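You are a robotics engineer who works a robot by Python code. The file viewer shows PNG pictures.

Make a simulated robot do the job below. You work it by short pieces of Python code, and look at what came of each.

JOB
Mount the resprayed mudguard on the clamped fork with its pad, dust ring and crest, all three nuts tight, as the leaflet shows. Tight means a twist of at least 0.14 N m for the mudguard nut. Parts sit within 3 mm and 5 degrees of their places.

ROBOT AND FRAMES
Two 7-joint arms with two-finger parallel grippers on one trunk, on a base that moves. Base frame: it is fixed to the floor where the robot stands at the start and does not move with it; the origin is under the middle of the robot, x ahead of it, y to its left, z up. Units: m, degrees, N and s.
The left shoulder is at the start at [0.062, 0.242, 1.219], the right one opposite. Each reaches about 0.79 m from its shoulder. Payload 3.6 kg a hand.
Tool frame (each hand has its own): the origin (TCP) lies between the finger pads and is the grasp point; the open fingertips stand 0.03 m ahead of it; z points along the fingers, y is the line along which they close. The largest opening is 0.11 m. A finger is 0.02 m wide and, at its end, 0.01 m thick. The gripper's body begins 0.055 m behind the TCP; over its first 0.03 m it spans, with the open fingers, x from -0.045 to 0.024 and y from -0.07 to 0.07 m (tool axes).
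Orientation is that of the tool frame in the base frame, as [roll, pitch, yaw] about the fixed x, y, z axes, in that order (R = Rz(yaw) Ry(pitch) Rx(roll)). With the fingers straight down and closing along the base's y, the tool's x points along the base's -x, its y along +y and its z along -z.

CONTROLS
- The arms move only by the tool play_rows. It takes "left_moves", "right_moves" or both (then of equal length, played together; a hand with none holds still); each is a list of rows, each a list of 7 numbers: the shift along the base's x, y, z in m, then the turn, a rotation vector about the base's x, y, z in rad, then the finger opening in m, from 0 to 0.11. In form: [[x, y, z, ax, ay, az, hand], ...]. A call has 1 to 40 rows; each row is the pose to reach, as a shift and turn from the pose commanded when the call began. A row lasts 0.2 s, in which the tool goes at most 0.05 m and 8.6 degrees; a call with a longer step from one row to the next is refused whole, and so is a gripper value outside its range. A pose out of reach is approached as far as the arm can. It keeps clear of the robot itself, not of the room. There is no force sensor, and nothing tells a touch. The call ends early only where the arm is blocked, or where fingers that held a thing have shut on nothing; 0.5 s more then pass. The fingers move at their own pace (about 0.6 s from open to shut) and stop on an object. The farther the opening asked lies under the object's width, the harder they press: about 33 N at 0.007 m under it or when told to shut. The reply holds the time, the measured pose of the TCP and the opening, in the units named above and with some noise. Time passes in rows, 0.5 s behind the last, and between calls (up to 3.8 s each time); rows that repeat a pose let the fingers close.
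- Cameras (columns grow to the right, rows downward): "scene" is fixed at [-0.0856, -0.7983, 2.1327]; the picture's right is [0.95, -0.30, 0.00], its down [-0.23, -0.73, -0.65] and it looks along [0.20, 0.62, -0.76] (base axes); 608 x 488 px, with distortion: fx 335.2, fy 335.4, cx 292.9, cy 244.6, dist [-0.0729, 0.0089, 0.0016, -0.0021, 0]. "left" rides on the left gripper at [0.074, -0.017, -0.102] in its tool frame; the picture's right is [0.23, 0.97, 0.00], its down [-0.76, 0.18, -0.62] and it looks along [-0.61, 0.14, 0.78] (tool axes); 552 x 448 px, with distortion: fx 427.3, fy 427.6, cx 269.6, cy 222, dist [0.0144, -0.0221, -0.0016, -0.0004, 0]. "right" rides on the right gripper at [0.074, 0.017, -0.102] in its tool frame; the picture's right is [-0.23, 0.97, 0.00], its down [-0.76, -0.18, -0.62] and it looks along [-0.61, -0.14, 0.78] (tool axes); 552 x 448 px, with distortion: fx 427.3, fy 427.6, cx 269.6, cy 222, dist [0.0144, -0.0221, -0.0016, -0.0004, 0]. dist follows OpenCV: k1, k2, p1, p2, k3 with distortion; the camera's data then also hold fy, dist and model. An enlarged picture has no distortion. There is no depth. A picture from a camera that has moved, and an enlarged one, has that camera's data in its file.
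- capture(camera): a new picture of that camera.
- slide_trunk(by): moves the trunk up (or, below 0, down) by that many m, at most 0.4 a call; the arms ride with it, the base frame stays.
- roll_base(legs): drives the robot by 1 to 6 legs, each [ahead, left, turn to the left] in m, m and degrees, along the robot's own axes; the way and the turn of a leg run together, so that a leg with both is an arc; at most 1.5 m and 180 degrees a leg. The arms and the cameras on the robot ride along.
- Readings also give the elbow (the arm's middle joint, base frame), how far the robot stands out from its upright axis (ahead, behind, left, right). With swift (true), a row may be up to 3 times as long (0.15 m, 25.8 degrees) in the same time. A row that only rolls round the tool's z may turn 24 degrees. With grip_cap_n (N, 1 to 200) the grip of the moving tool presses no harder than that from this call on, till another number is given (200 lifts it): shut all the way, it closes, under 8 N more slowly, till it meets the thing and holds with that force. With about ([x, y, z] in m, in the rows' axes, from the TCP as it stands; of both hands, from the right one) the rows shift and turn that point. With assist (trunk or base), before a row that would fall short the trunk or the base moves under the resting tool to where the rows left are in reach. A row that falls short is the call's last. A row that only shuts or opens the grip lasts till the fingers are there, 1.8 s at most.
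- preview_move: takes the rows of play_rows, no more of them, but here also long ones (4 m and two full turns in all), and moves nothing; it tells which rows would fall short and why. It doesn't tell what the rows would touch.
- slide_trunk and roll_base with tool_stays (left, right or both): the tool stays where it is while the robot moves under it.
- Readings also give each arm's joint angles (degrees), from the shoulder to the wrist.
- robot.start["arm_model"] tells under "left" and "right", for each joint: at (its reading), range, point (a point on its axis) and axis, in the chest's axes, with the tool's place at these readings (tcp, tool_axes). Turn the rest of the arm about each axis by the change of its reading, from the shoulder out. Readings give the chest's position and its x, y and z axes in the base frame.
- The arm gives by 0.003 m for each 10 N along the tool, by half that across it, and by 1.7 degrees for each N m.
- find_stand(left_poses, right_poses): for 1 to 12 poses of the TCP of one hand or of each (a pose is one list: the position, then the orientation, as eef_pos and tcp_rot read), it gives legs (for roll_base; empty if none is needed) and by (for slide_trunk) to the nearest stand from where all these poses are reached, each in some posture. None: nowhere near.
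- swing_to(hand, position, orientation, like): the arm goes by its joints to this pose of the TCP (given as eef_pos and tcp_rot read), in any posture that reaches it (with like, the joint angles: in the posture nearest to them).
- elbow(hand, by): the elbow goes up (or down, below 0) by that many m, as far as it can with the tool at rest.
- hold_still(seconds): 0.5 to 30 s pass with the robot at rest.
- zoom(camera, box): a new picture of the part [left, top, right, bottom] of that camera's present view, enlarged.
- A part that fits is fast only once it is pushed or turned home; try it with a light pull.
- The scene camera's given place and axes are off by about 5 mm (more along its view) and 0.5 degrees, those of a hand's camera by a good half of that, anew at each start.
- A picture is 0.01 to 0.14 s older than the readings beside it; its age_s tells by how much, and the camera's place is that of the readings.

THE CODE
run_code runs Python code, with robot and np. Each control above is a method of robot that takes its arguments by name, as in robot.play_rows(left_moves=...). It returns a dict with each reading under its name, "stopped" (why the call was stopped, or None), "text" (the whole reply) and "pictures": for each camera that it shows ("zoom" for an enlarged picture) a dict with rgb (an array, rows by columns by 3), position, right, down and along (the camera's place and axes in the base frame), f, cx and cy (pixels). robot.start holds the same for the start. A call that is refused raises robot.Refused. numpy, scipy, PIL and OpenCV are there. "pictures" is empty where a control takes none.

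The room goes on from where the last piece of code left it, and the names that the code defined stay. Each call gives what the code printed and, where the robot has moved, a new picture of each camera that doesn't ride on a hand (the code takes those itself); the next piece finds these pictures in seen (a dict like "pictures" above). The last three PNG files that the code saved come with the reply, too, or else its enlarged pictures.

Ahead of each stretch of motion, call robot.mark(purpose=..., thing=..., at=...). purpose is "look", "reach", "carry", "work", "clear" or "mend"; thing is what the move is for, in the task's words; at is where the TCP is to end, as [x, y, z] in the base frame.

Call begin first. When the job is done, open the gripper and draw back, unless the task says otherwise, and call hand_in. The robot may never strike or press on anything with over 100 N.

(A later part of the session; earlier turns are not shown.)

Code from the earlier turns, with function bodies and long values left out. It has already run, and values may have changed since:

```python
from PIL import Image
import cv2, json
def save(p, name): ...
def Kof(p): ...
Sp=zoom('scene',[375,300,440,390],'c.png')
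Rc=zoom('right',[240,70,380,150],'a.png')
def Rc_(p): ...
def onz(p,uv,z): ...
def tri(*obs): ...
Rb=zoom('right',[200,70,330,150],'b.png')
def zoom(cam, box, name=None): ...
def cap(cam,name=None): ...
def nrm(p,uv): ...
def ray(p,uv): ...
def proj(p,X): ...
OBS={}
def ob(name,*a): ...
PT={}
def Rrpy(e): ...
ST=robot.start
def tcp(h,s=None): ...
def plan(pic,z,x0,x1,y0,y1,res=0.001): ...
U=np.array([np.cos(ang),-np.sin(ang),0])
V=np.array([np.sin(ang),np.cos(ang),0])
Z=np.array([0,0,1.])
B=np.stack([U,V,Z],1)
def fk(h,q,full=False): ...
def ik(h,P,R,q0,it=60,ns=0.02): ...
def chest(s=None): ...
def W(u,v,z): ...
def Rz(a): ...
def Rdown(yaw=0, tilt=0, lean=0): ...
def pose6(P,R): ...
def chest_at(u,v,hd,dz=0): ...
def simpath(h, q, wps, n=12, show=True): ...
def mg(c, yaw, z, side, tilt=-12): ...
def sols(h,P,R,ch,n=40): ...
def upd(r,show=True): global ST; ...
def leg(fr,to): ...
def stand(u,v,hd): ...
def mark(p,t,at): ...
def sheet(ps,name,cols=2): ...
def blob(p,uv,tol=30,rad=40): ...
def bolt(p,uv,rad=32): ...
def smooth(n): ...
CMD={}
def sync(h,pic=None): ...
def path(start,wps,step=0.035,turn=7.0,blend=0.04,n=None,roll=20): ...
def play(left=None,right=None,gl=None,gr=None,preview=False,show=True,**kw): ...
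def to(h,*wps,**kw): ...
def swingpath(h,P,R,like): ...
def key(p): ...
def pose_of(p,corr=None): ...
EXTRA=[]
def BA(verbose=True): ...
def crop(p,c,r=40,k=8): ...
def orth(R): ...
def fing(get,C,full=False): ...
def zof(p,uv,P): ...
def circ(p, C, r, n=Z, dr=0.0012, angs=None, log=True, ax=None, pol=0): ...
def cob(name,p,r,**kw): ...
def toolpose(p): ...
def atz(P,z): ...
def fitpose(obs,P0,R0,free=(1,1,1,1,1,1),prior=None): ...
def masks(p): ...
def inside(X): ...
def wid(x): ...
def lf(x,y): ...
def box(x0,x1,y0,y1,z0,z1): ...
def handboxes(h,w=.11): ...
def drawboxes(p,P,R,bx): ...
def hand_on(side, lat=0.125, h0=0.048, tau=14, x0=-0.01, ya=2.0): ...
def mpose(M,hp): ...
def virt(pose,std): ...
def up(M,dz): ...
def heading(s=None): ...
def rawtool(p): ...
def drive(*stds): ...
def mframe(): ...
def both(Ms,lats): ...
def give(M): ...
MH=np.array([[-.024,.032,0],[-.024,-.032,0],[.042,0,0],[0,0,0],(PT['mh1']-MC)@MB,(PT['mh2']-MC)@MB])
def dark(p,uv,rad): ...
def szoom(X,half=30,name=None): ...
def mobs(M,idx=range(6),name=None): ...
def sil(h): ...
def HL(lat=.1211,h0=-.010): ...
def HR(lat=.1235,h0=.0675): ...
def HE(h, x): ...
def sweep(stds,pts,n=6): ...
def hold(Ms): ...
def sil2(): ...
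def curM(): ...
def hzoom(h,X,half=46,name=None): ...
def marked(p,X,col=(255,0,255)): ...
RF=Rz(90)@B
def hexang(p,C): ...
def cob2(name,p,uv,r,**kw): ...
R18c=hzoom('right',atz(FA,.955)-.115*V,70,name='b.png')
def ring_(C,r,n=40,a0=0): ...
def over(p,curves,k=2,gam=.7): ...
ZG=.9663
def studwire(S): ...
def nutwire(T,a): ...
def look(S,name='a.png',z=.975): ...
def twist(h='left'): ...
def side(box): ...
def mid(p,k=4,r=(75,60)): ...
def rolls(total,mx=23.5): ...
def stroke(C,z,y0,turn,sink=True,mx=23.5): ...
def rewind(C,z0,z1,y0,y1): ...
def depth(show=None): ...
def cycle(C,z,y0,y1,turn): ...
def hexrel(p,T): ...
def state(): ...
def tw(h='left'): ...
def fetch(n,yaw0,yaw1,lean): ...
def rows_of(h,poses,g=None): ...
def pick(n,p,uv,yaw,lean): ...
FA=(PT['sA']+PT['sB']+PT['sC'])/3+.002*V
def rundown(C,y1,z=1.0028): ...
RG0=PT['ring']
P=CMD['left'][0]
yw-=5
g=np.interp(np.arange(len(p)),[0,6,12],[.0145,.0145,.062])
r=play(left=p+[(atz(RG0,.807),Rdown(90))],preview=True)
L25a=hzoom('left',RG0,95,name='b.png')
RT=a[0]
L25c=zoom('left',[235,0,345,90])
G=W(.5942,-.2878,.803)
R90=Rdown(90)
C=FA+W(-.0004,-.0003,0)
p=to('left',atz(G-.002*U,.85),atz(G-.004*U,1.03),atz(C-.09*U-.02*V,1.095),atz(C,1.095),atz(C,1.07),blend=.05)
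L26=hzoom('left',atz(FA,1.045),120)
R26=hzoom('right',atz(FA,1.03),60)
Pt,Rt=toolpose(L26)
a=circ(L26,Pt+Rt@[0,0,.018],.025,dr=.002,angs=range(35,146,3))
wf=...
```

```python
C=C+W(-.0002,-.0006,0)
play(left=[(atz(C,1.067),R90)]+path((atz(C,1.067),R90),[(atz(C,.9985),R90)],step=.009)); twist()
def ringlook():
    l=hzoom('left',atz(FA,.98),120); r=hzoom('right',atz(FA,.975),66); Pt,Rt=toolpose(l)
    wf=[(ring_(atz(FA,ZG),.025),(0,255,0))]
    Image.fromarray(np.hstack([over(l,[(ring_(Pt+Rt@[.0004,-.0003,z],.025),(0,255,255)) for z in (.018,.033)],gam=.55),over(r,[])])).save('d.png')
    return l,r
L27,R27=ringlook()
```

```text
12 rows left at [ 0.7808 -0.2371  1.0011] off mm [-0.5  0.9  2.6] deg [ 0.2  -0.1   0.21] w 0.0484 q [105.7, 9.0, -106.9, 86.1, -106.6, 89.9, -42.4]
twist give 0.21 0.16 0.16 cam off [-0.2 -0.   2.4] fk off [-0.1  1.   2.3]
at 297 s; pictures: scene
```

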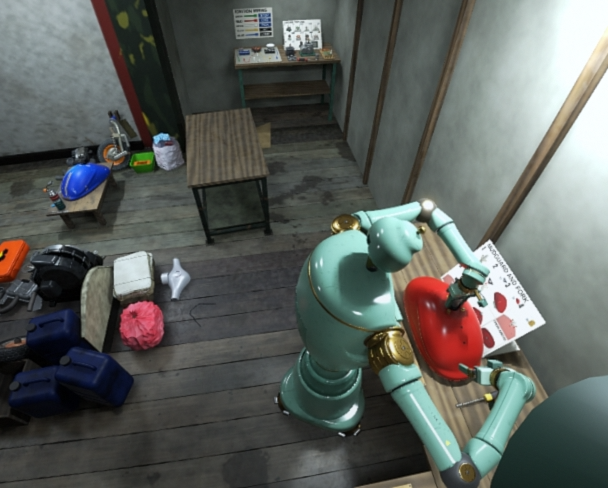

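View /workdir/runs/start0/d.png

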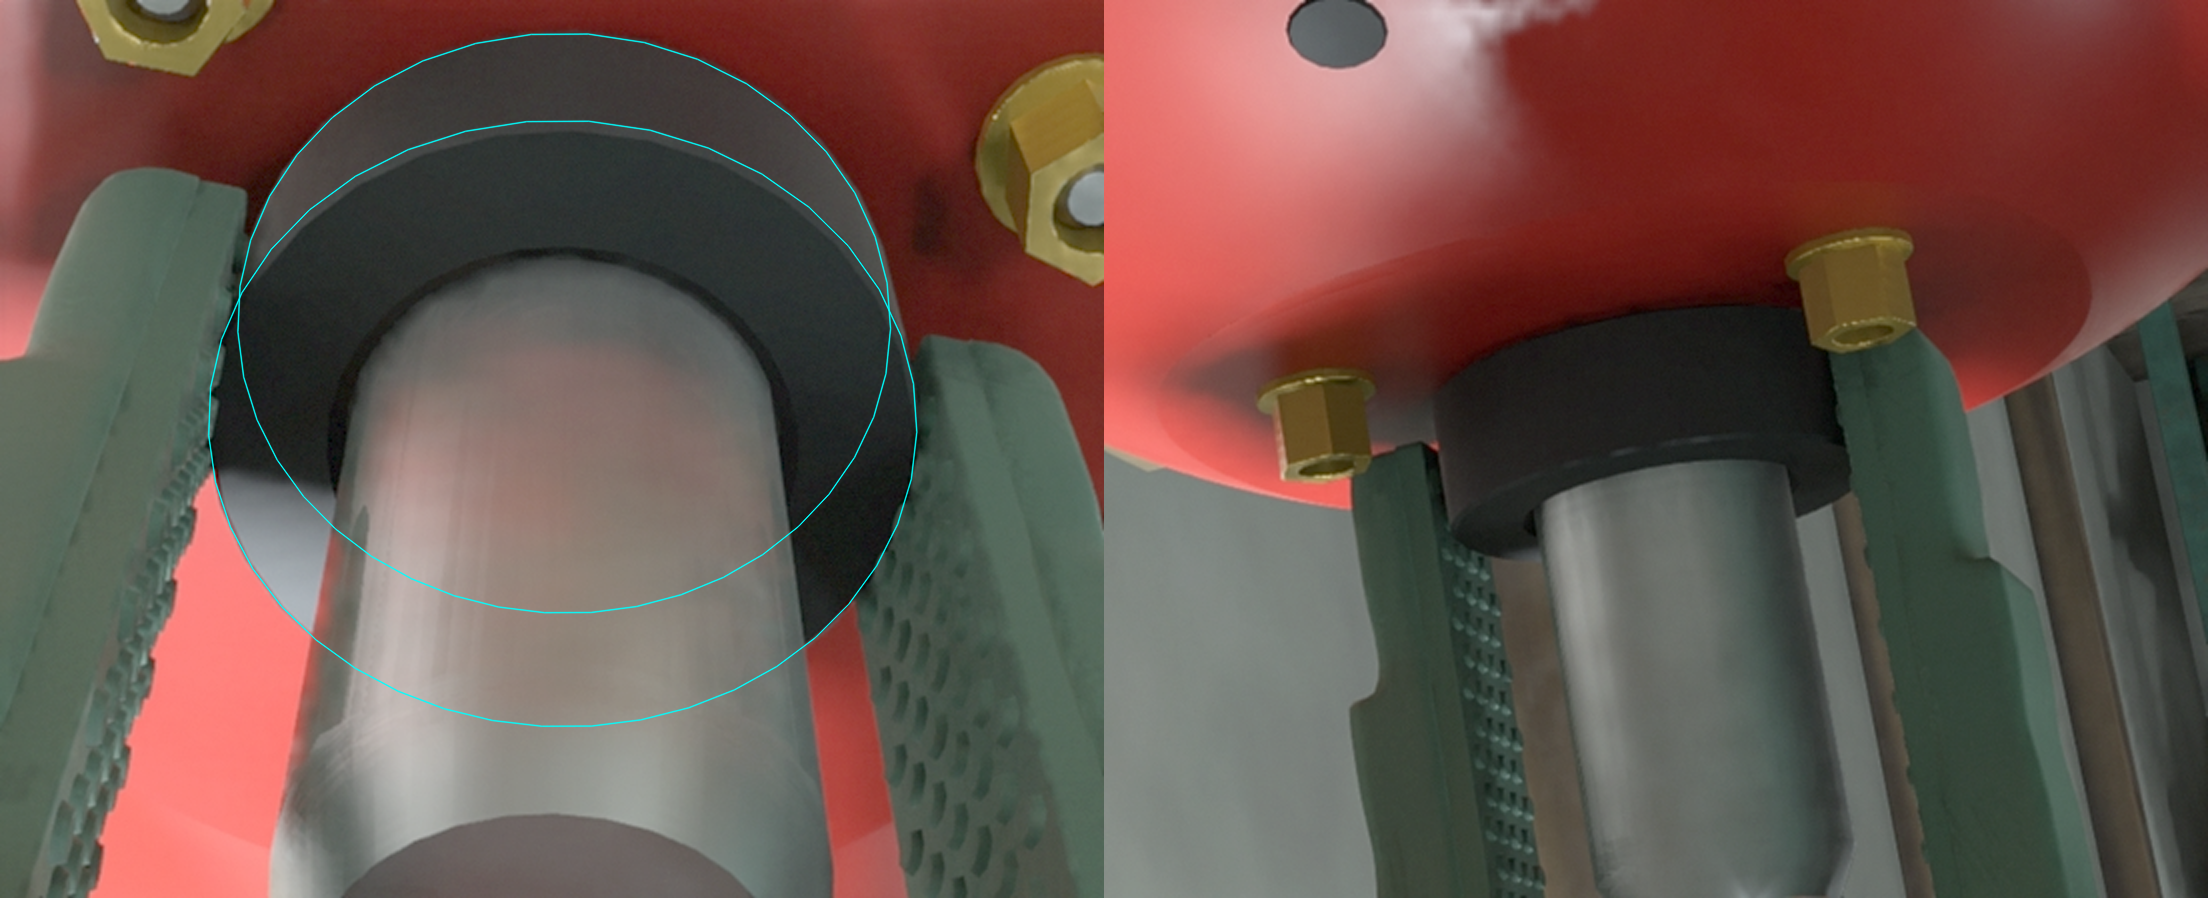

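```python
u_,v_=proj(cap('right'),atz(FA,.975))[0]; BOXR=[u_-66,v_-53.6,u_+66,v_+53.6]
def track(ref,p,box,s=25):
    x0,y0,x1,y1=box; a=ref['rgb'][y0:y1,x0:x1].astype(np.float32); b=p['rgb'][y0-s:y1+s,x0-s:x1+s].astype(np.float32)
    m=cv2.matchTemplate(b,a,cv2.TM_CCOEFF_NORMED); y,x=np.unravel_index(m.argmax(),m.shape); f=lambda l,c,r:(l-r)/(2*(l-2*c+r))
    if not(0<x<2*s and 0<y<2*s): return np.array([np.nan,np.nan])
    return np.array([x-s+f(*m[y,x-1:x+2]),y-s+f(*m[y-1:y+2,x])])
REF=side(BOXR)
def ringz():
    p=side(BOXR); d=(track(REF,p,(75,180,140,242))+track(REF,p,(345,112,405,150)))/2
    im=cv2.GaussianBlur(p['rgb'].astype(np.float32),(0,0),1)[...,1]; c=im[200:260,276:284].mean(1); g=np.gradient(c); k=g.argmax(); y=200+k+(g[k-1]-g[k+1])/(2*(g[k-1]-2*g[k]+g[k+1]))-d[1]
    print('ring top edge',round(y,1),'-> z',round(zof(REF,(280,y),FA+.0165*atz(REF['position']-FA,0)/np.linalg.norm((REF['position']-FA)[:2])),4),'nut tops',round(zof(REF,(385,167),PT['sA']),4),round(zof(REF,(113,232),PT['sB']),4)); return p
ringz()
mark('work','dust ring',atz(C,.999))
play(left=[(atz(C,z),R90) for z in (.9965,.994,.992)]); twist(); p1=ringz()
sheet([REF,p1],'e.png')
```

```text
ring top edge 232.3 -> z 0.9815 nut tops 0.9749 0.9743
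3 rows left at [ 0.7808 -0.2371  1.0011] off mm [-0.5  0.9  9.1] deg [ 0.2  -0.2   0.21] w 0.0484 q [105.6, 8.8, -106.9, 85.8, -106.7, 89.9, -42.5]
twist give 0.21 0.18 0.14 cam off [-0.2 -0.   8.9] fk off [0.6 0.1 9. ]
ring top edge 231.5 -> z 0.9813 nut tops 0.9749 0.9743
at 298 s; pictures: scene, e.png
```

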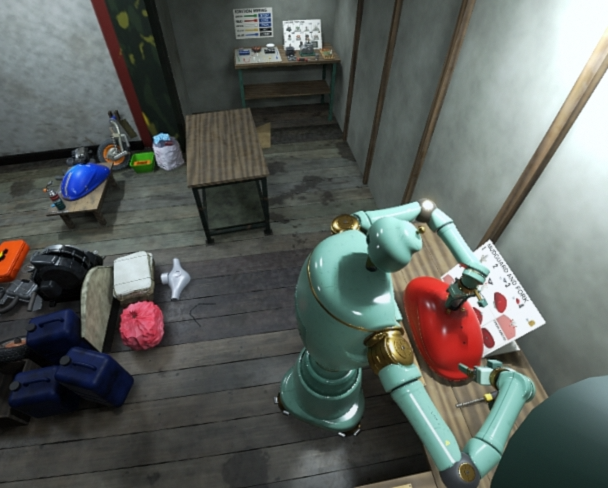

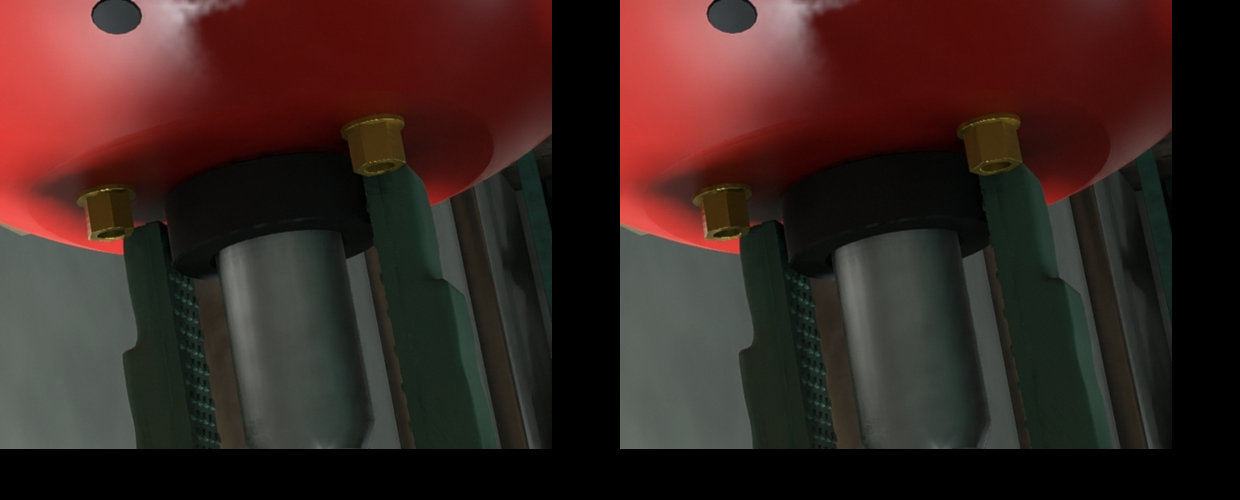

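```python
pz=hzoom('right',atz(FA,.972),50)
Image.fromarray(over(pz,[(ring_(atz(PT[n],z),.007),(0,255,0)) for n in ('sA','sB') for z in (.9648,)]+[(ring_(atz(PT[n],.9748),.0033),(0,255,0)) for n in ('sA','sB')]+[(ring_(atz(FA,z),.025),(0,255,255)) for z in (.9648,.9808)],k=3,gam=.5)).save('f.png')
play(left=[(atz(C,z),R90) for z in (.997,1.001,1.002)]); twist(); p2=ringz()
```

```text
3 rows left at [ 0.7808 -0.2371  1.0011] off mm [-0.5  0.9 -0.9] deg [ 0.2  -0.1   0.11] w 0.0484 q [105.8, 9.0, -106.9, 86.2, -106.6, 90.0, -42.3]
twist give 0.11 0.15 0.22 cam off [-0.2 -0.1 -1. ] fk off [-0.6  0.3 -1.2]
ring top edge 232.2 -> z 0.9814 nut tops 0.9749 0.9743
at 298 s; pictures: scene, f.png
```

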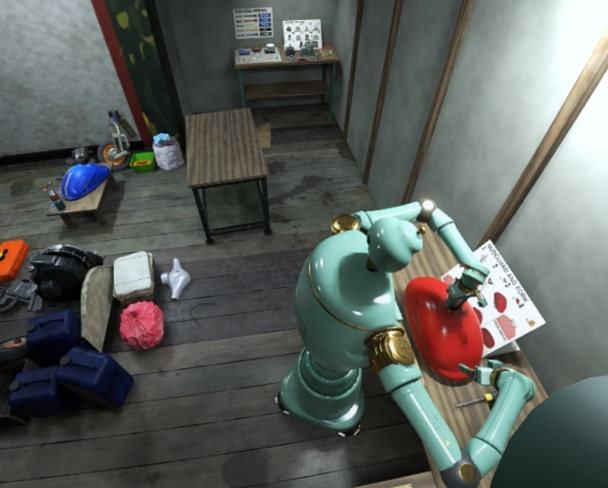

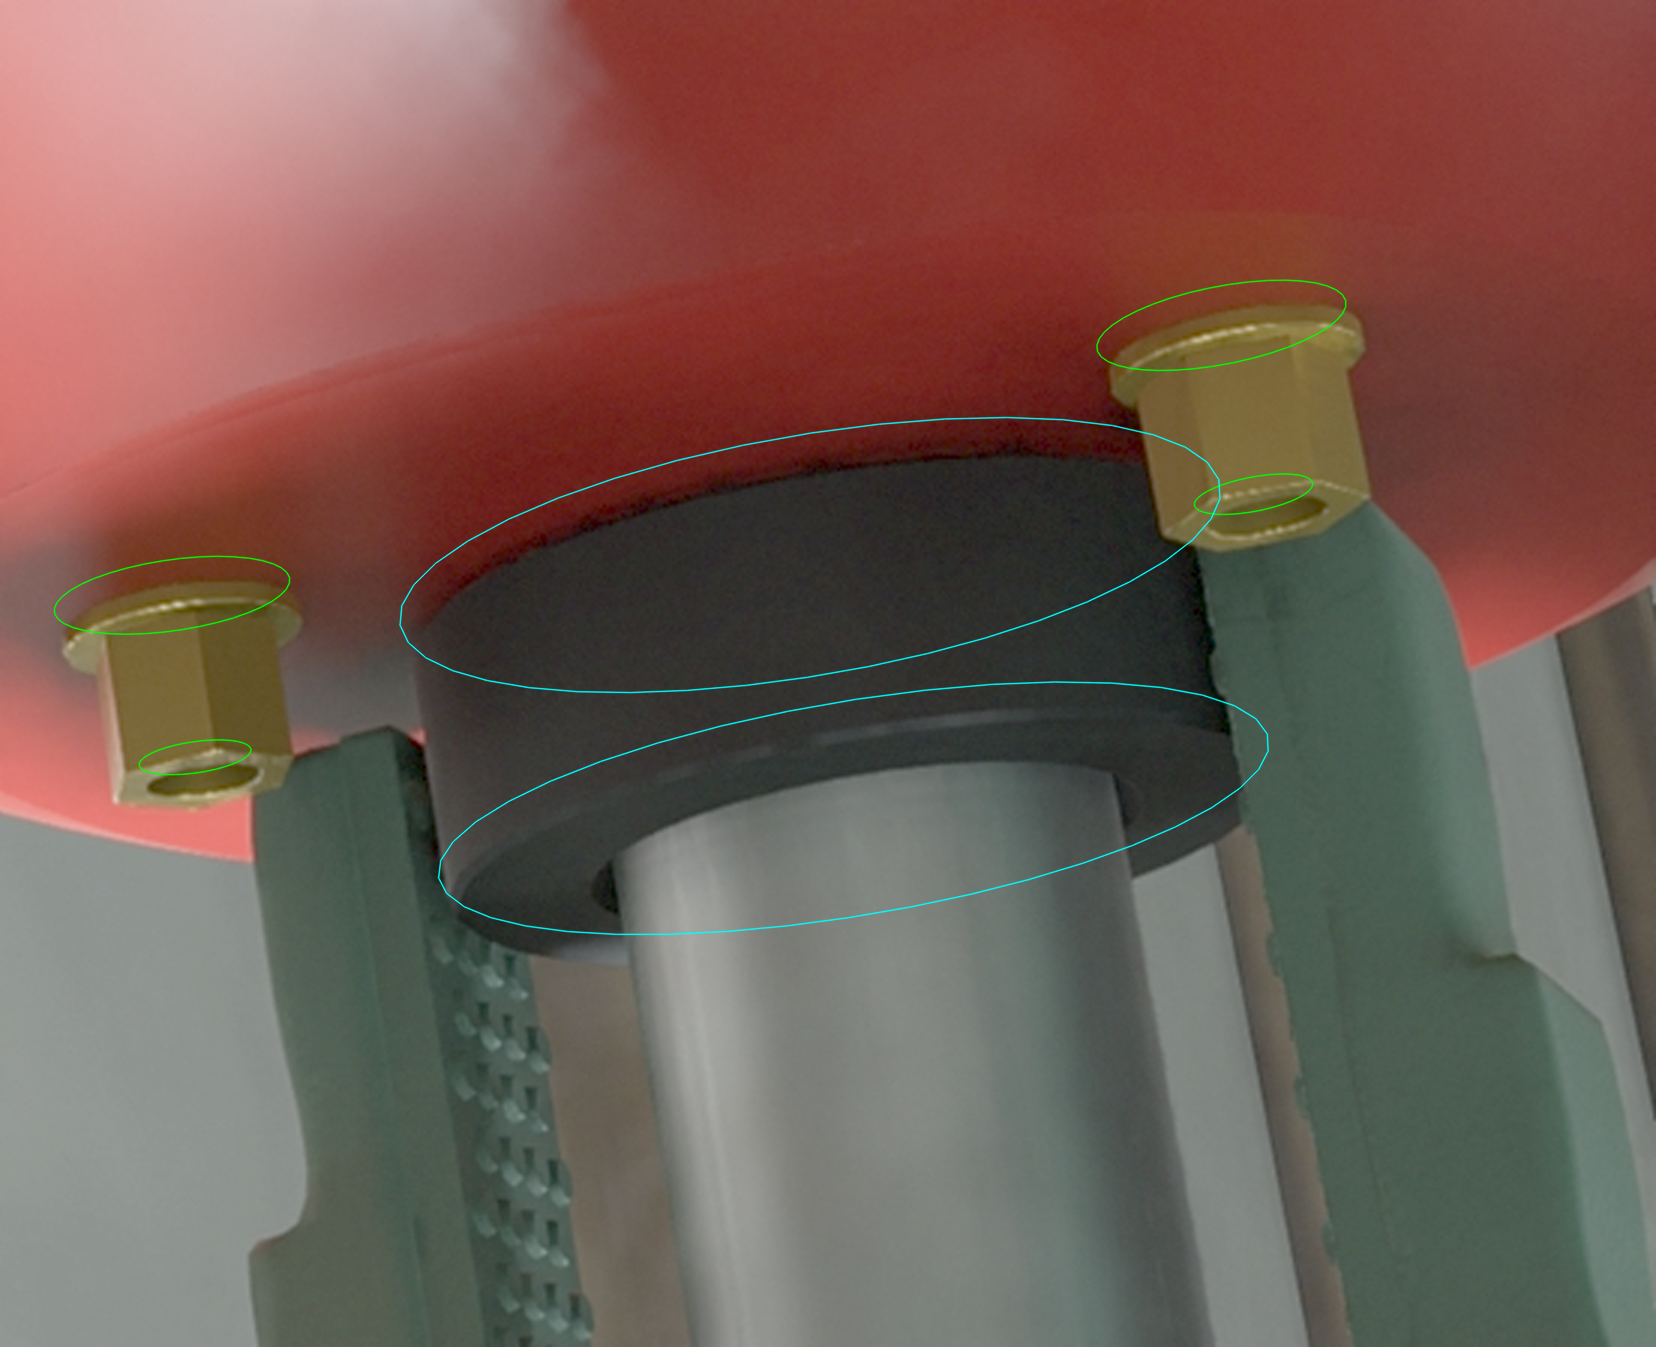

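View /workdir/runs/start0/f.png

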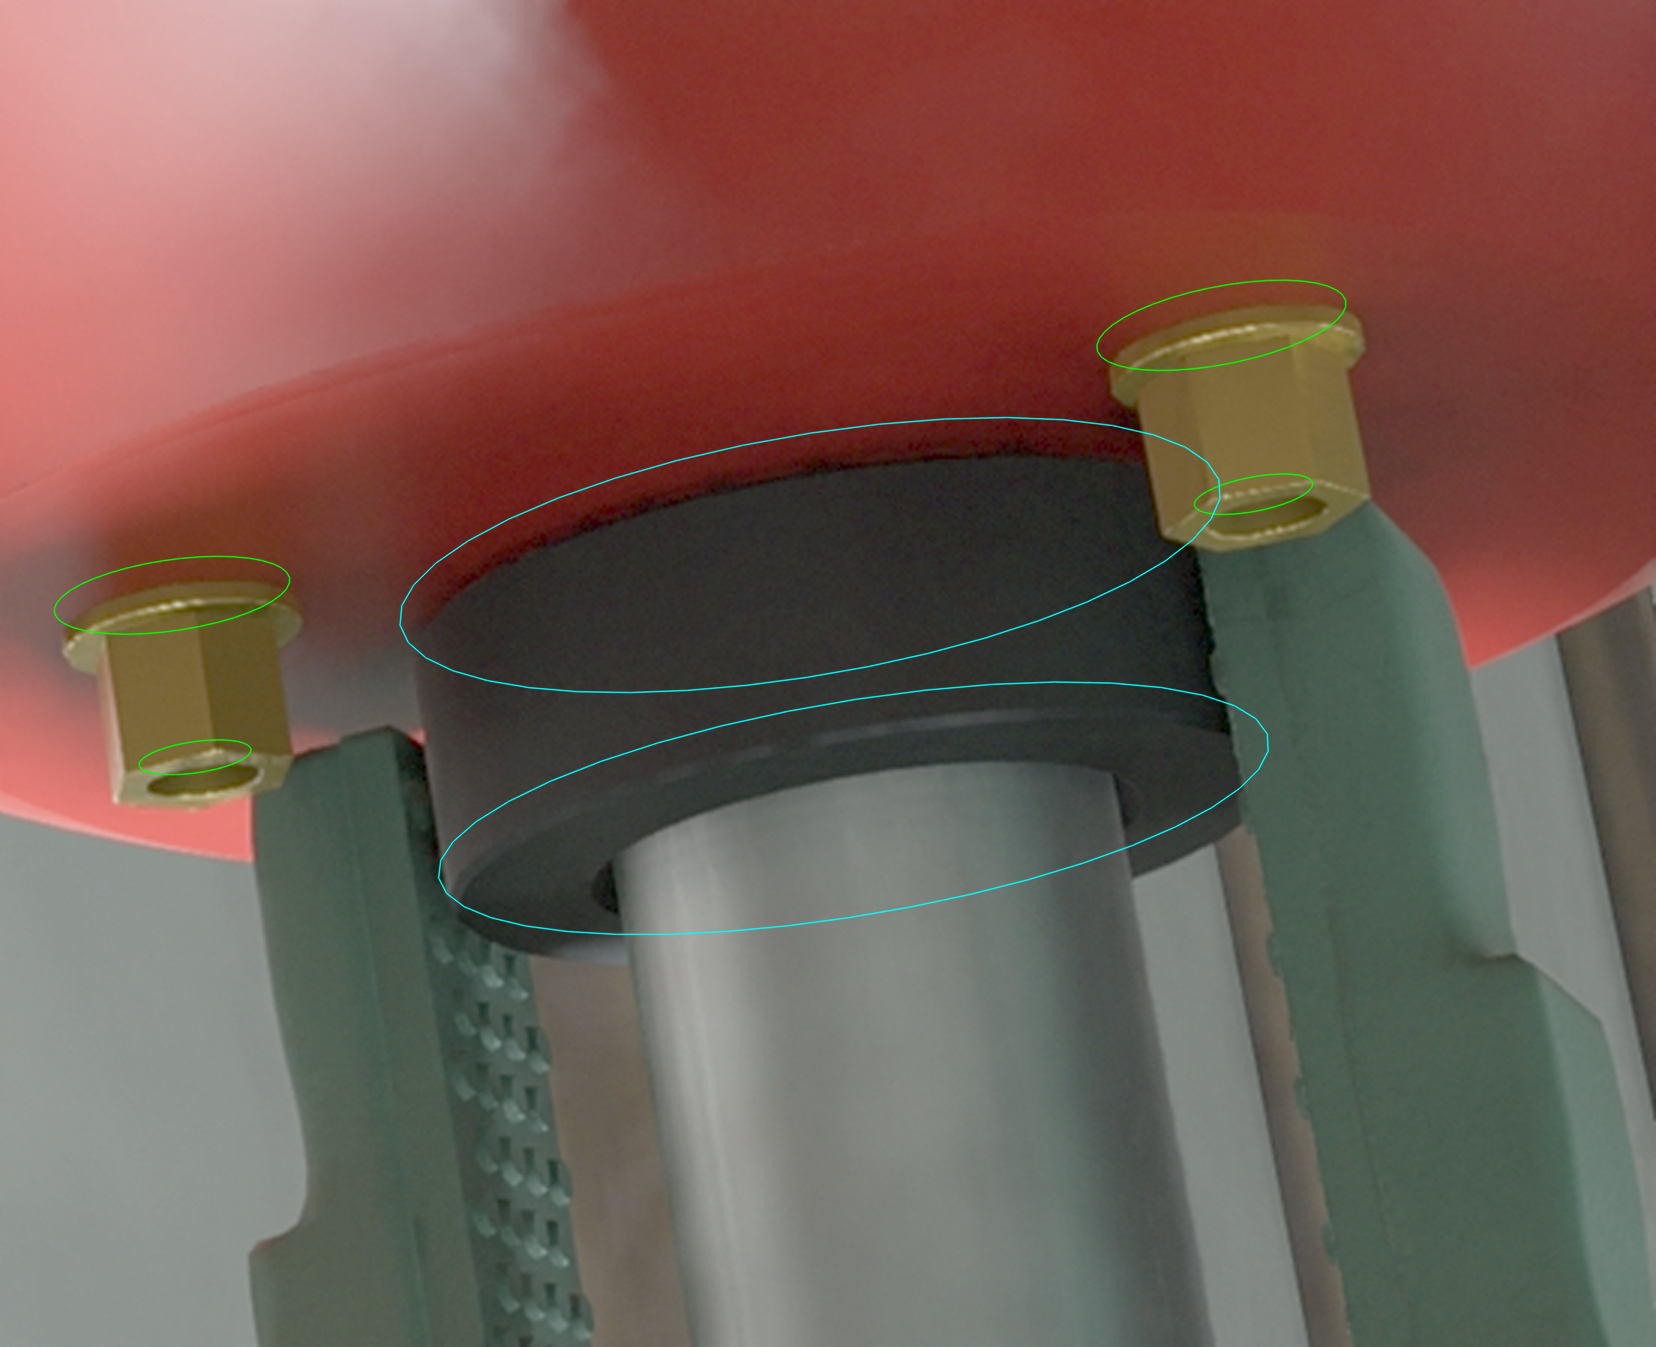

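```python
play(left=[(atz(C,1.0033),R90)]); twist(); p2=ringz()
```

```text
1 rows left at [ 0.7797 -0.2371  1.0044] off mm [-1.6  0.9  1.1] deg [ 0.2  -0.1   0.21] w 0.0484 q [106.1, 9.0, -106.8, 86.2, -106.4, 90.3, -42.6]
twist give 0.21 0.26 0.11 cam off [-0.2  0.4  0.4] fk off [-0.5  2.2  1.5]
ring top edge 248.9 -> z 0.9853 nut tops 0.9749 0.9743
at 299 s; pictures: scene, 602_zoom.png
```

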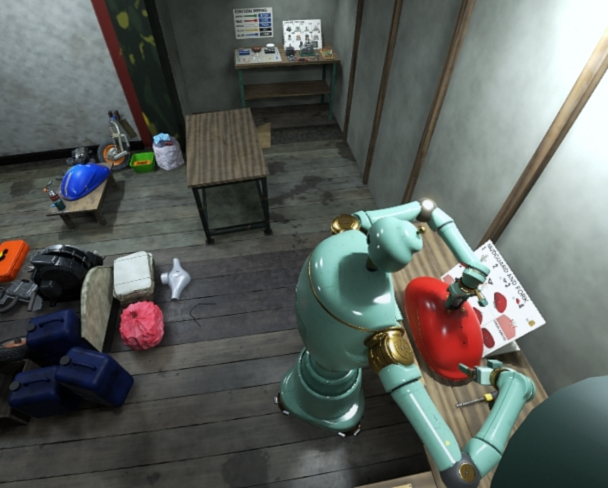

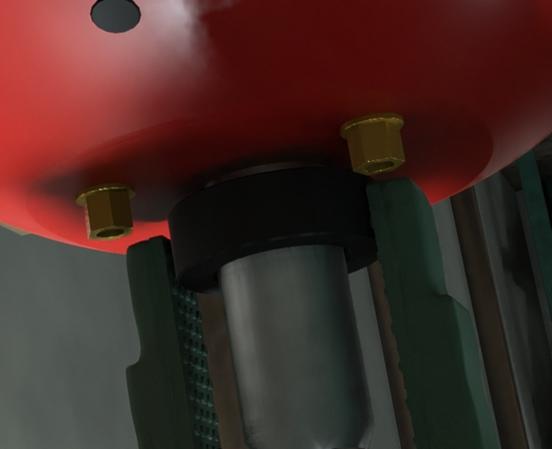

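```python
mark('mend','dust ring',atz(C,.9994))
p=to('left',atz(C,1.068),step=.018); p+=path(p[-1],[(atz(C,.999),R90)],step=.011)+[(atz(C,z),R90) for z in (.996,.9935)]
play(left=p); twist(); ringz()
mark('work','dust ring',atz(C,.9994))
play(left=[(atz(C,z),R90) for z in (.998,1.0009)]); twist(); p2=ringz(); save(p2,'g.png')
```

```text
17 rows left at [ 0.7813 -0.2376  1.0008] off mm [-0.   0.5  7.3] deg [ 0.2  -0.2   0.21] w 0.0484 q [105.7, 8.7, -107.2, 85.6, -106.3, 89.7, -42.6]
twist give 0.21 0.18 0.18 cam off [ 0.2 -0.3  7.8] fk off [-0.1  0.8  7.5]
ring top edge 231.0 -> z 0.9812 nut tops 0.9749 0.9743
2 rows left at [ 0.7814 -0.2375  1.0008] off mm [ 0.1  0.5 -0.1] deg [ 0.3  -0.1   0.21] w 0.0484 q [105.9, 8.9, -107.2, 86.2, -106.3, 89.7, -42.3]
twist give 0.21 0.17 0.1 cam off [ 0.3 -0.4  0.5] fk off [-1.1  1.1 -0.4]
ring top edge 232.1 -> z 0.9814 nut tops 0.9749 0.9743
at 303 s; pictures: scene, g.png
```

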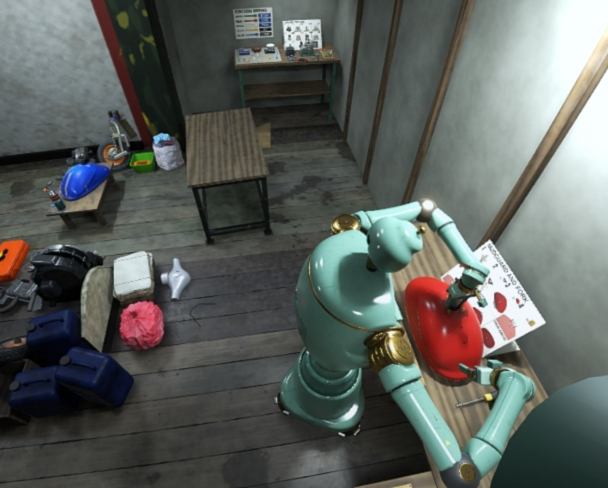

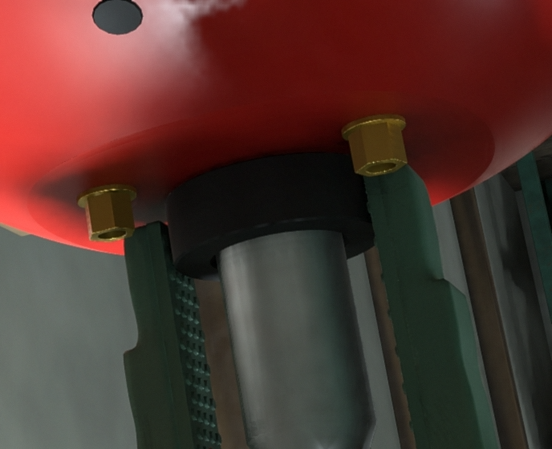

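```python
def onu(p,uv,u):
    o,v=ray(p,uv); return o+v*(u-o@U)/(v@U)
def rect(p,O,a,b,ra,rb,res=.0002,grid=.01):
    A,Bq=np.meshgrid(np.arange(ra[0],ra[1],res*np.sign(ra[1]-ra[0])),np.arange(rb[1],rb[0],-res)); P=O+A.reshape(-1,1)*a+Bq.reshape(-1,1)*b
    o,R=pose_of(p); Cc=(P-o)@R; uv=np.stack([Cc[:,0]/Cc[:,2]*p['f']+p['cx'],Cc[:,1]/Cc[:,2]*p['f']+p['cy']],1).reshape(*A.shape,2).astype(np.float32)
    g=cv2.remap(np.clip((p['rgb']/255.)**.6*255,0,255).astype(np.uint8),uv[...,0],uv[...,1],cv2.INTER_CUBIC)
    for x in np.arange(np.ceil(min(ra)/grid),np.floor(max(ra)/grid)+1)*grid:
        for y in np.arange(np.ceil(rb[0]/grid),np.floor(rb[1]/grid)+1)*grid: cv2.circle(g,(int(round(abs(x-ra[0])/res)),int(round((rb[1]-y)/res))),1,(0,255,0),-1)
    return g
print('posts',onz(Rb,(427,215),.7706)@B,onz(Rb,(277,224),.7706)@B,onz(Sp,(298,315),.7706)@B)
print('ends',[(x@B,e) for x,e in (tri((Sp,(311,260)),(Rb,(507,300))),tri((Sp,(331,408)),(Rb,(209,230))))])
S27=szoom(atz(FA,.94)-.115*V); R27b=zoom('right',[225,90,345,210]); R27c=hzoom('right',atz(FA,.92)-.1405*V); R27d=hzoom('right',atz(FA,.953)-.0912*V)
sheet([rect(Rb,.594*U,V,Z,(-.32,-.44),(.76,.85)),rect(Sp,.594*U,V,Z,(-.32,-.44),(.76,.85)),L25c,marked(R27c,atz(FA,ZG-.0461)-.1405*V),marked(R27d,atz(FA,ZG-.0131)-.0912*V),marked(S27,[atz(FA,ZG-.0461)-.1405*V,atz(FA,ZG-.0131)-.0912*V])],'h.png',3); print(MH)
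```

```text
posts [ 0.5933 -0.3525  0.7706] [ 0.593  -0.4019  0.7706] [ 0.5954 -0.3508  0.7706]
ends [(array([ 0.5964, -0.3316,  0.8313]), array([0.0006, 0.0006])), (array([ 0.5925, -0.4242,  0.7729]), array([0., 0.]))]
[[-0.024   0.032   0.    ]
 [-0.024  -0.032   0.    ]
 [ 0.042   0.      0.    ]
 [ 0.      0.      0.    ]
 [-0.1404  0.     -0.0461]
 [-0.091   0.0001 -0.0132]]
at 303 s; pictures: h.png
```

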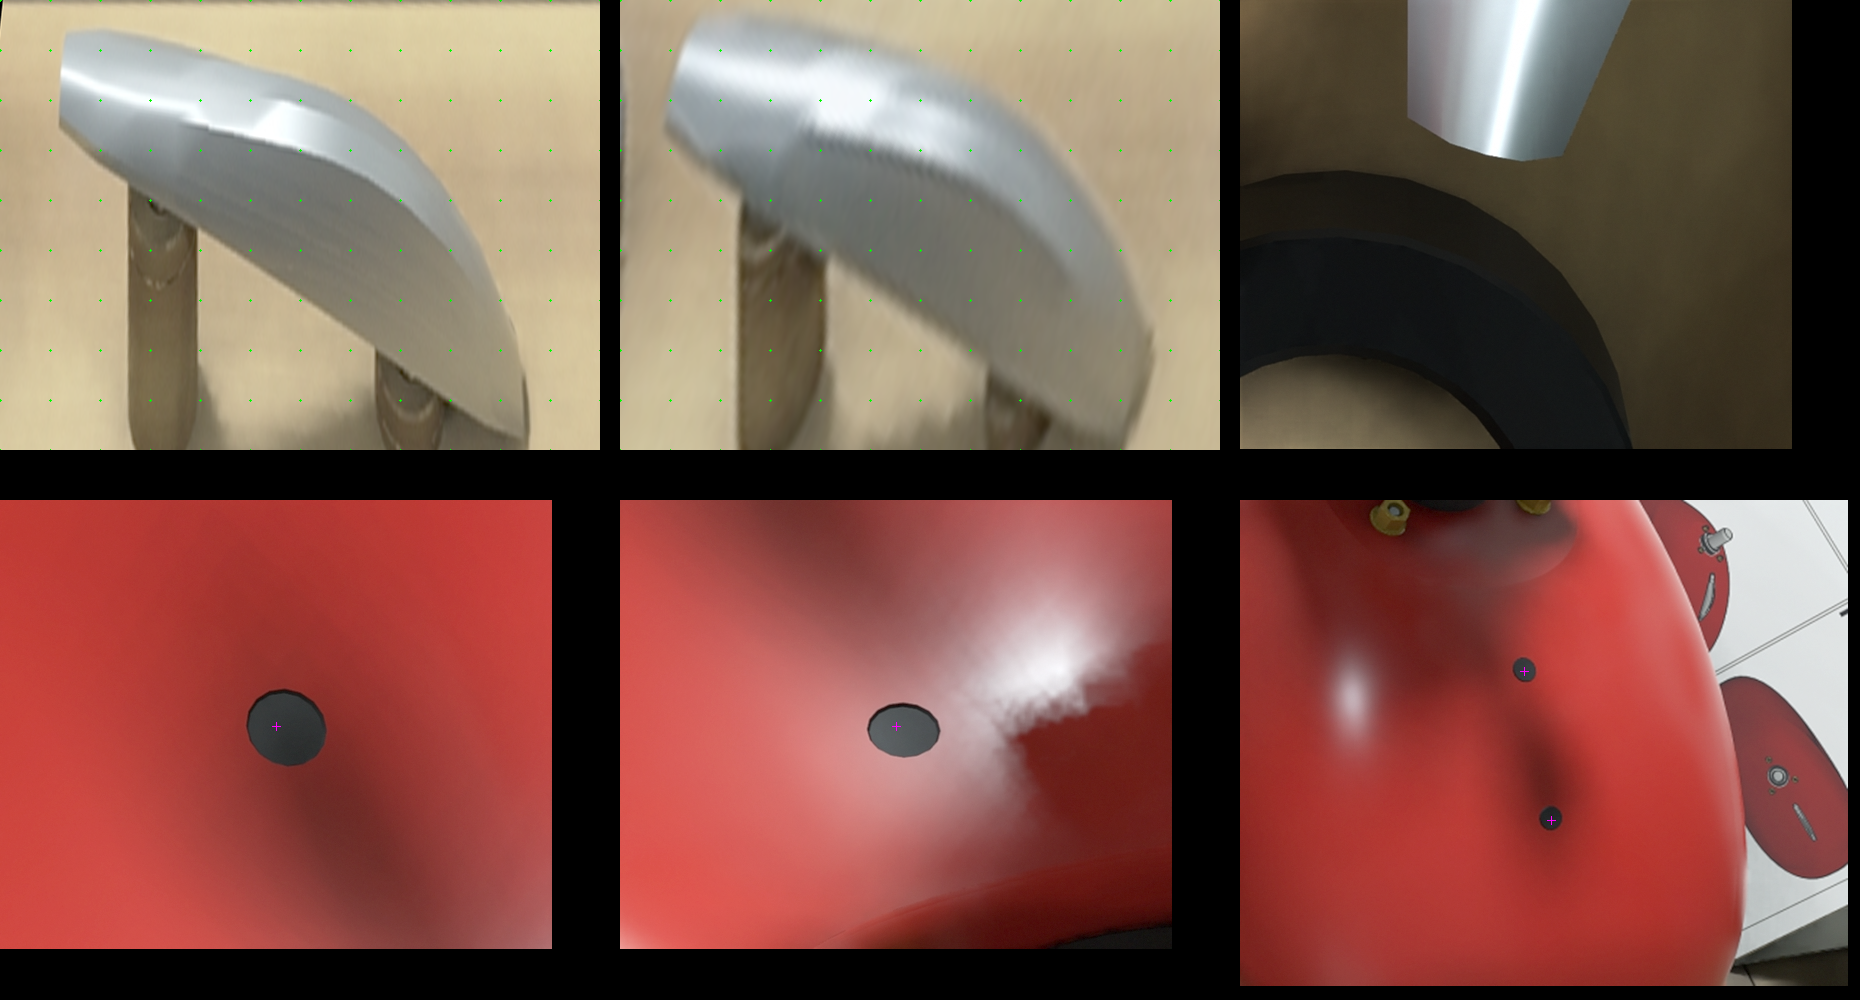

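```python
for n,pic,uv,i in [('c1',R27c,(287,228),4),('c2',R27d,(284,231),5)]:
    PT[n]=atz(FA,ZG)+RF@MH[i]; c_,d_=dark(S27,proj(S27,PT[n])[0],12); OBS[n]=[(pic,uv),(S27,tuple(c_))]
ob('c2',(R18c,(324,257.5)))
ob('nA',(hzoom('right',PT['sA']),None)); del OBS['nA']
EXTRA.append(lambda g,C:np.array([g('c2')[2]-g('c1')[2]-.0329,(g('c2')-g('c1'))@V-.0494])/0.0002)
BA(['c1','c2','sA','sB','sC'])
RC=Rdown(90,20); TIP=W(.594,-.374,.8055); GC=TIP-.03*RC[:,2]
pl=[(atz(C,.9994),R90)]*2; pl+=path(pl[-1],[(atz(C,1.085),R90),(W(.74,-.03,1.11),R90)],step=.03,blend=.025)
pr=to('right',(W(.60,-.43,.96),RC),(GC-.05*RC[:,2],RC),step=.03,blend=.06)
n=max(len(pl),len(pr)); gl=[.04,.06]+[.06]*(n-2); gr=np.interp(np.arange(n),[0,6],[.11,.035])
r=play(left=pl,right=pr+[(GC,RC)],preview=True); assert 'every row' in r['text']
mark('reach','crest',GC); play(left=pl,right=pr,gl=gl,gr=gr)
R28=cap('right','r.png'); R28a=hzoom('right',W(.594,-.385,.805),125,name='i.png')
```

```text
sA [ 0.7497 -0.2613  0.9743] sd [0.3 0.3 0.5] res [0.5 0.8 0.1 0.5 0.1 0.4 0.5]
sB [ 0.8138 -0.2613  0.9742] sd [0.3 0.3 0.5] res [0.5 0.3 0.6 0.5]
sC [ 0.7819 -0.1952  0.9742] sd [0.3 0.3 0.6] res [0.2 0.2 0.1]
c1 [ 0.7811 -0.3772  0.9204] sd [0.4 0.5 0.6] res [0.6 1.7]
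c2 [ 0.7815 -0.3277  0.9534] sd [0.4 0.5 0.5] res [0.8 0.5 0.7]
scene [ 7.   2.5 -2.   4.2 -0.9  5.7] [2.  1.8 1.3 1.  1.2 1. ]
left [ 1.4 -0.1  1.6  2.6 -1.6  2.1] [0.3 0.4 0.6 1.2 1.3 0.8]
right [ 0.  -1.6  0.9  6.6 -1.4  0.9] [0.2 0.3 0.6 0.9 0.8 0.7]
cost 50.7 167 shots rms [0.36 0.39 0.27 0.45 0.35 0.33]
15 every row is in reach
15 rows left at [ 0.7399 -0.0284  1.1109] off mm [-0.1  1.6  0.9] deg [ 0.1  -0.2   0.21] w 0.0596 q [125.2, 46.5, -109.9, 112.2, -103.3, 101.3, -60.4]
15 rows right at [ 0.5951 -0.401   0.8815] off mm [1.1 0.4 0.8] deg [-0.2   0.47 -0.32] w 0.0351 q [51.3, 60.0, -78.4, 136.9, 82.3, -79.9, 8.1]
at 307 s; pictures: scene, r.png, i.png
```

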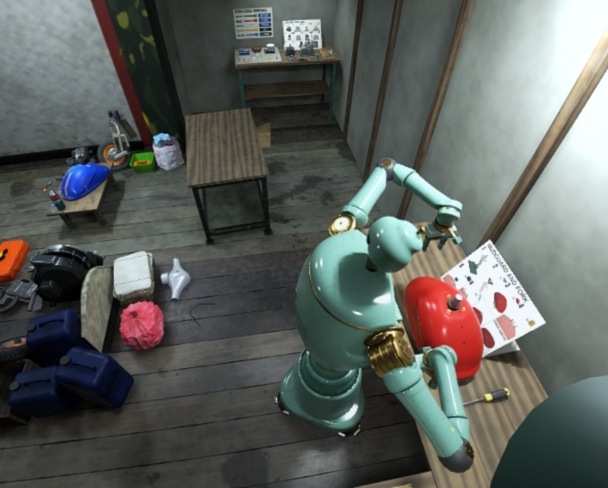

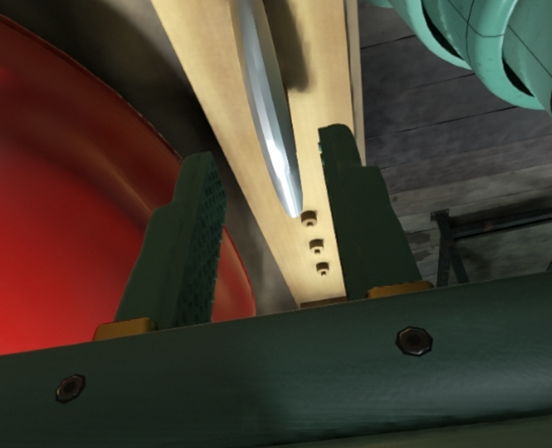

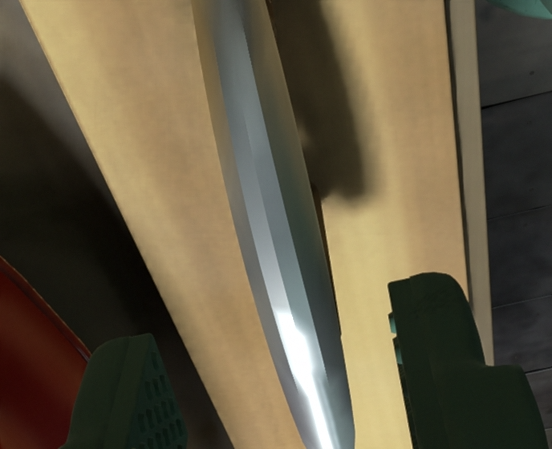

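```python
R28b=zoom('right',[255,180,380,290]); Pt,Rt=toolpose(R28); print('cam off',(Pt-CMD['right'][0])@B)
print(onz(R28a,(236,224),.815)@B,onz(R28a,(317,224),.805)@B,onz(R28a,(203,60),.80)@B,onz(R28a,(281,60),.785)@B)
print(onz(L25c,(168,117),.831)@B,onz(L25c,(323,155),.831)@B)
Image.fromarray(over(R28b,[(ring_(PT[n],.0022),(0,255,0)) for n in ('p1','p2','p3')]+[(np.array([W(.594,-.3318,.8315),W(.594,-.38,.824)]),(255,0,255))])).save('j.png')
```

```text
cam off [ 0.0018  0.0002 -0.0002]
[ 0.6017 -0.3879  0.815 ] [ 0.5881 -0.3744  0.805 ] [ 0.6003 -0.4113  0.8   ] [ 0.5883 -0.3978  0.785 ]
[ 0.598  -0.3316  0.831 ] [ 0.5896 -0.3317  0.831 ]
at 307 s; pictures: j.png
```

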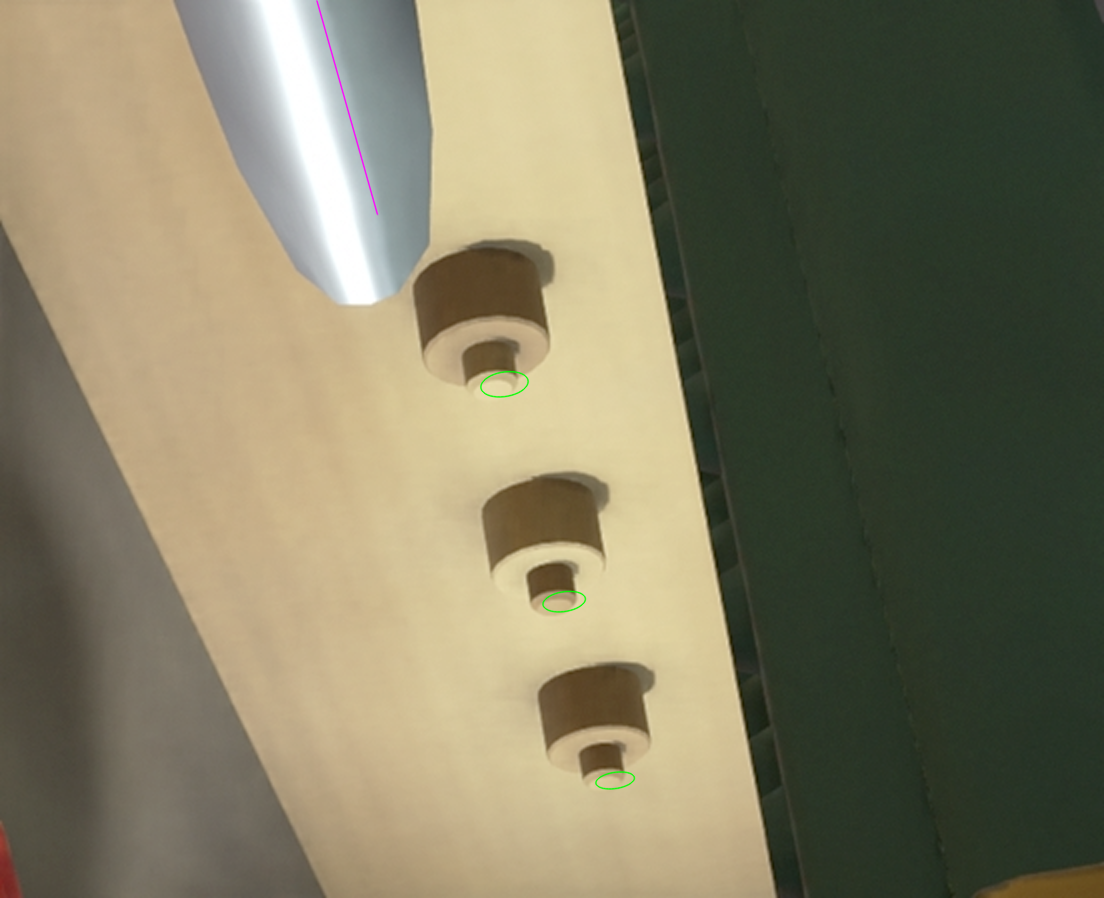

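```python
CMD['right']=(CMD['right'][0]+W(.0011,.0003,.0003),CMD['right'][1])
RC=Rdown(90.2,25); TIP=W(.594,-.375,.8123); GC=TIP-.03*RC[:,2]
p=to('right',(GC,RC),step=.016); r=play(right=p,preview=True); assert 'every row' in r['text']
mark('reach','crest',GC); play(right=p+[p[-1]],gr=list(np.linspace(.033,.024,len(p)))+[0.],grip_cap_n=200); twist('right')
R29=cap('right','r.png'); R29a=zoom('right',[180,20,400,260]); R29b=zoom('right',[240,210,390,320])
```

```text
5 every row is in reach
6 rows right at [ 0.5934 -0.3885  0.8401] off mm [-0.6 -0.8  0.6] deg [-0.2  -0.09 -0.03] w 0.0141 q [44.3, 58.2, -78.8, 130.7, 74.3, -68.5, -0.8]
twist give -0.03 -0.02 -0.02 cam off [-1.2 -0.2  0.4] fk off [-1.5 -0.6  0.3]
at 309 s; pictures: scene, r.png
```

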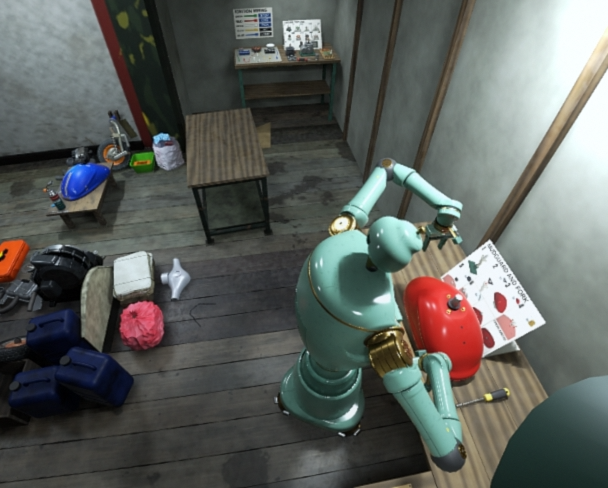

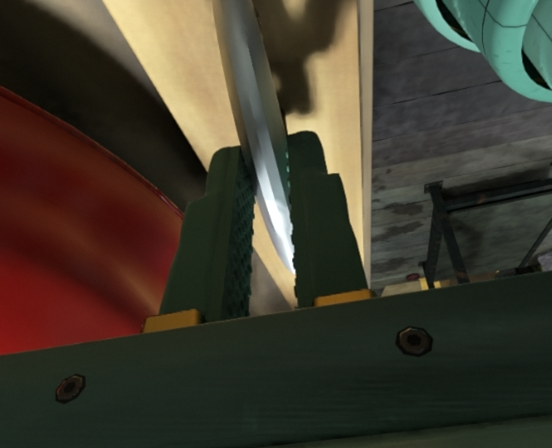

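```python
mark('carry','crest',GC+W(.1875,.0248,.1307))
play(right=to('right',GC+.06*Z,step=.02)); twist('right')
R30=cap('right','r.png'); R30a=hzoom('right',W(.594,-.3525,.808),60); R30b=zoom('right',[180,20,400,260]); R30c=hzoom('right',PT['p1'],60)
sheet([over(R30a,[(ring_(W(.594,-.3525,z),.007),(0,255,0)) for z in (.7706,.81)],k=1),over(R30c,[(ring_(PT[n],.0022),(0,255,0)) for n in ('p1','p2','p3')],k=1),R29a,R30b],'k.png')
```

```text
5 rows right at [ 0.5934 -0.3884  0.8998] off mm [-0.6 -0.7  0.3] deg [-0.3  -0.   -0.09] w 0.0141 q [51.4, 61.1, -76.4, 138.8, 83.8, -75.8, 5.8]
twist give -0.09 -0.13 -0.1 cam off [-0.  -1.4  0.3] fk off [-1.8 -1.6  0.5]
at 310 s; pictures: scene, r.png, k.png
```

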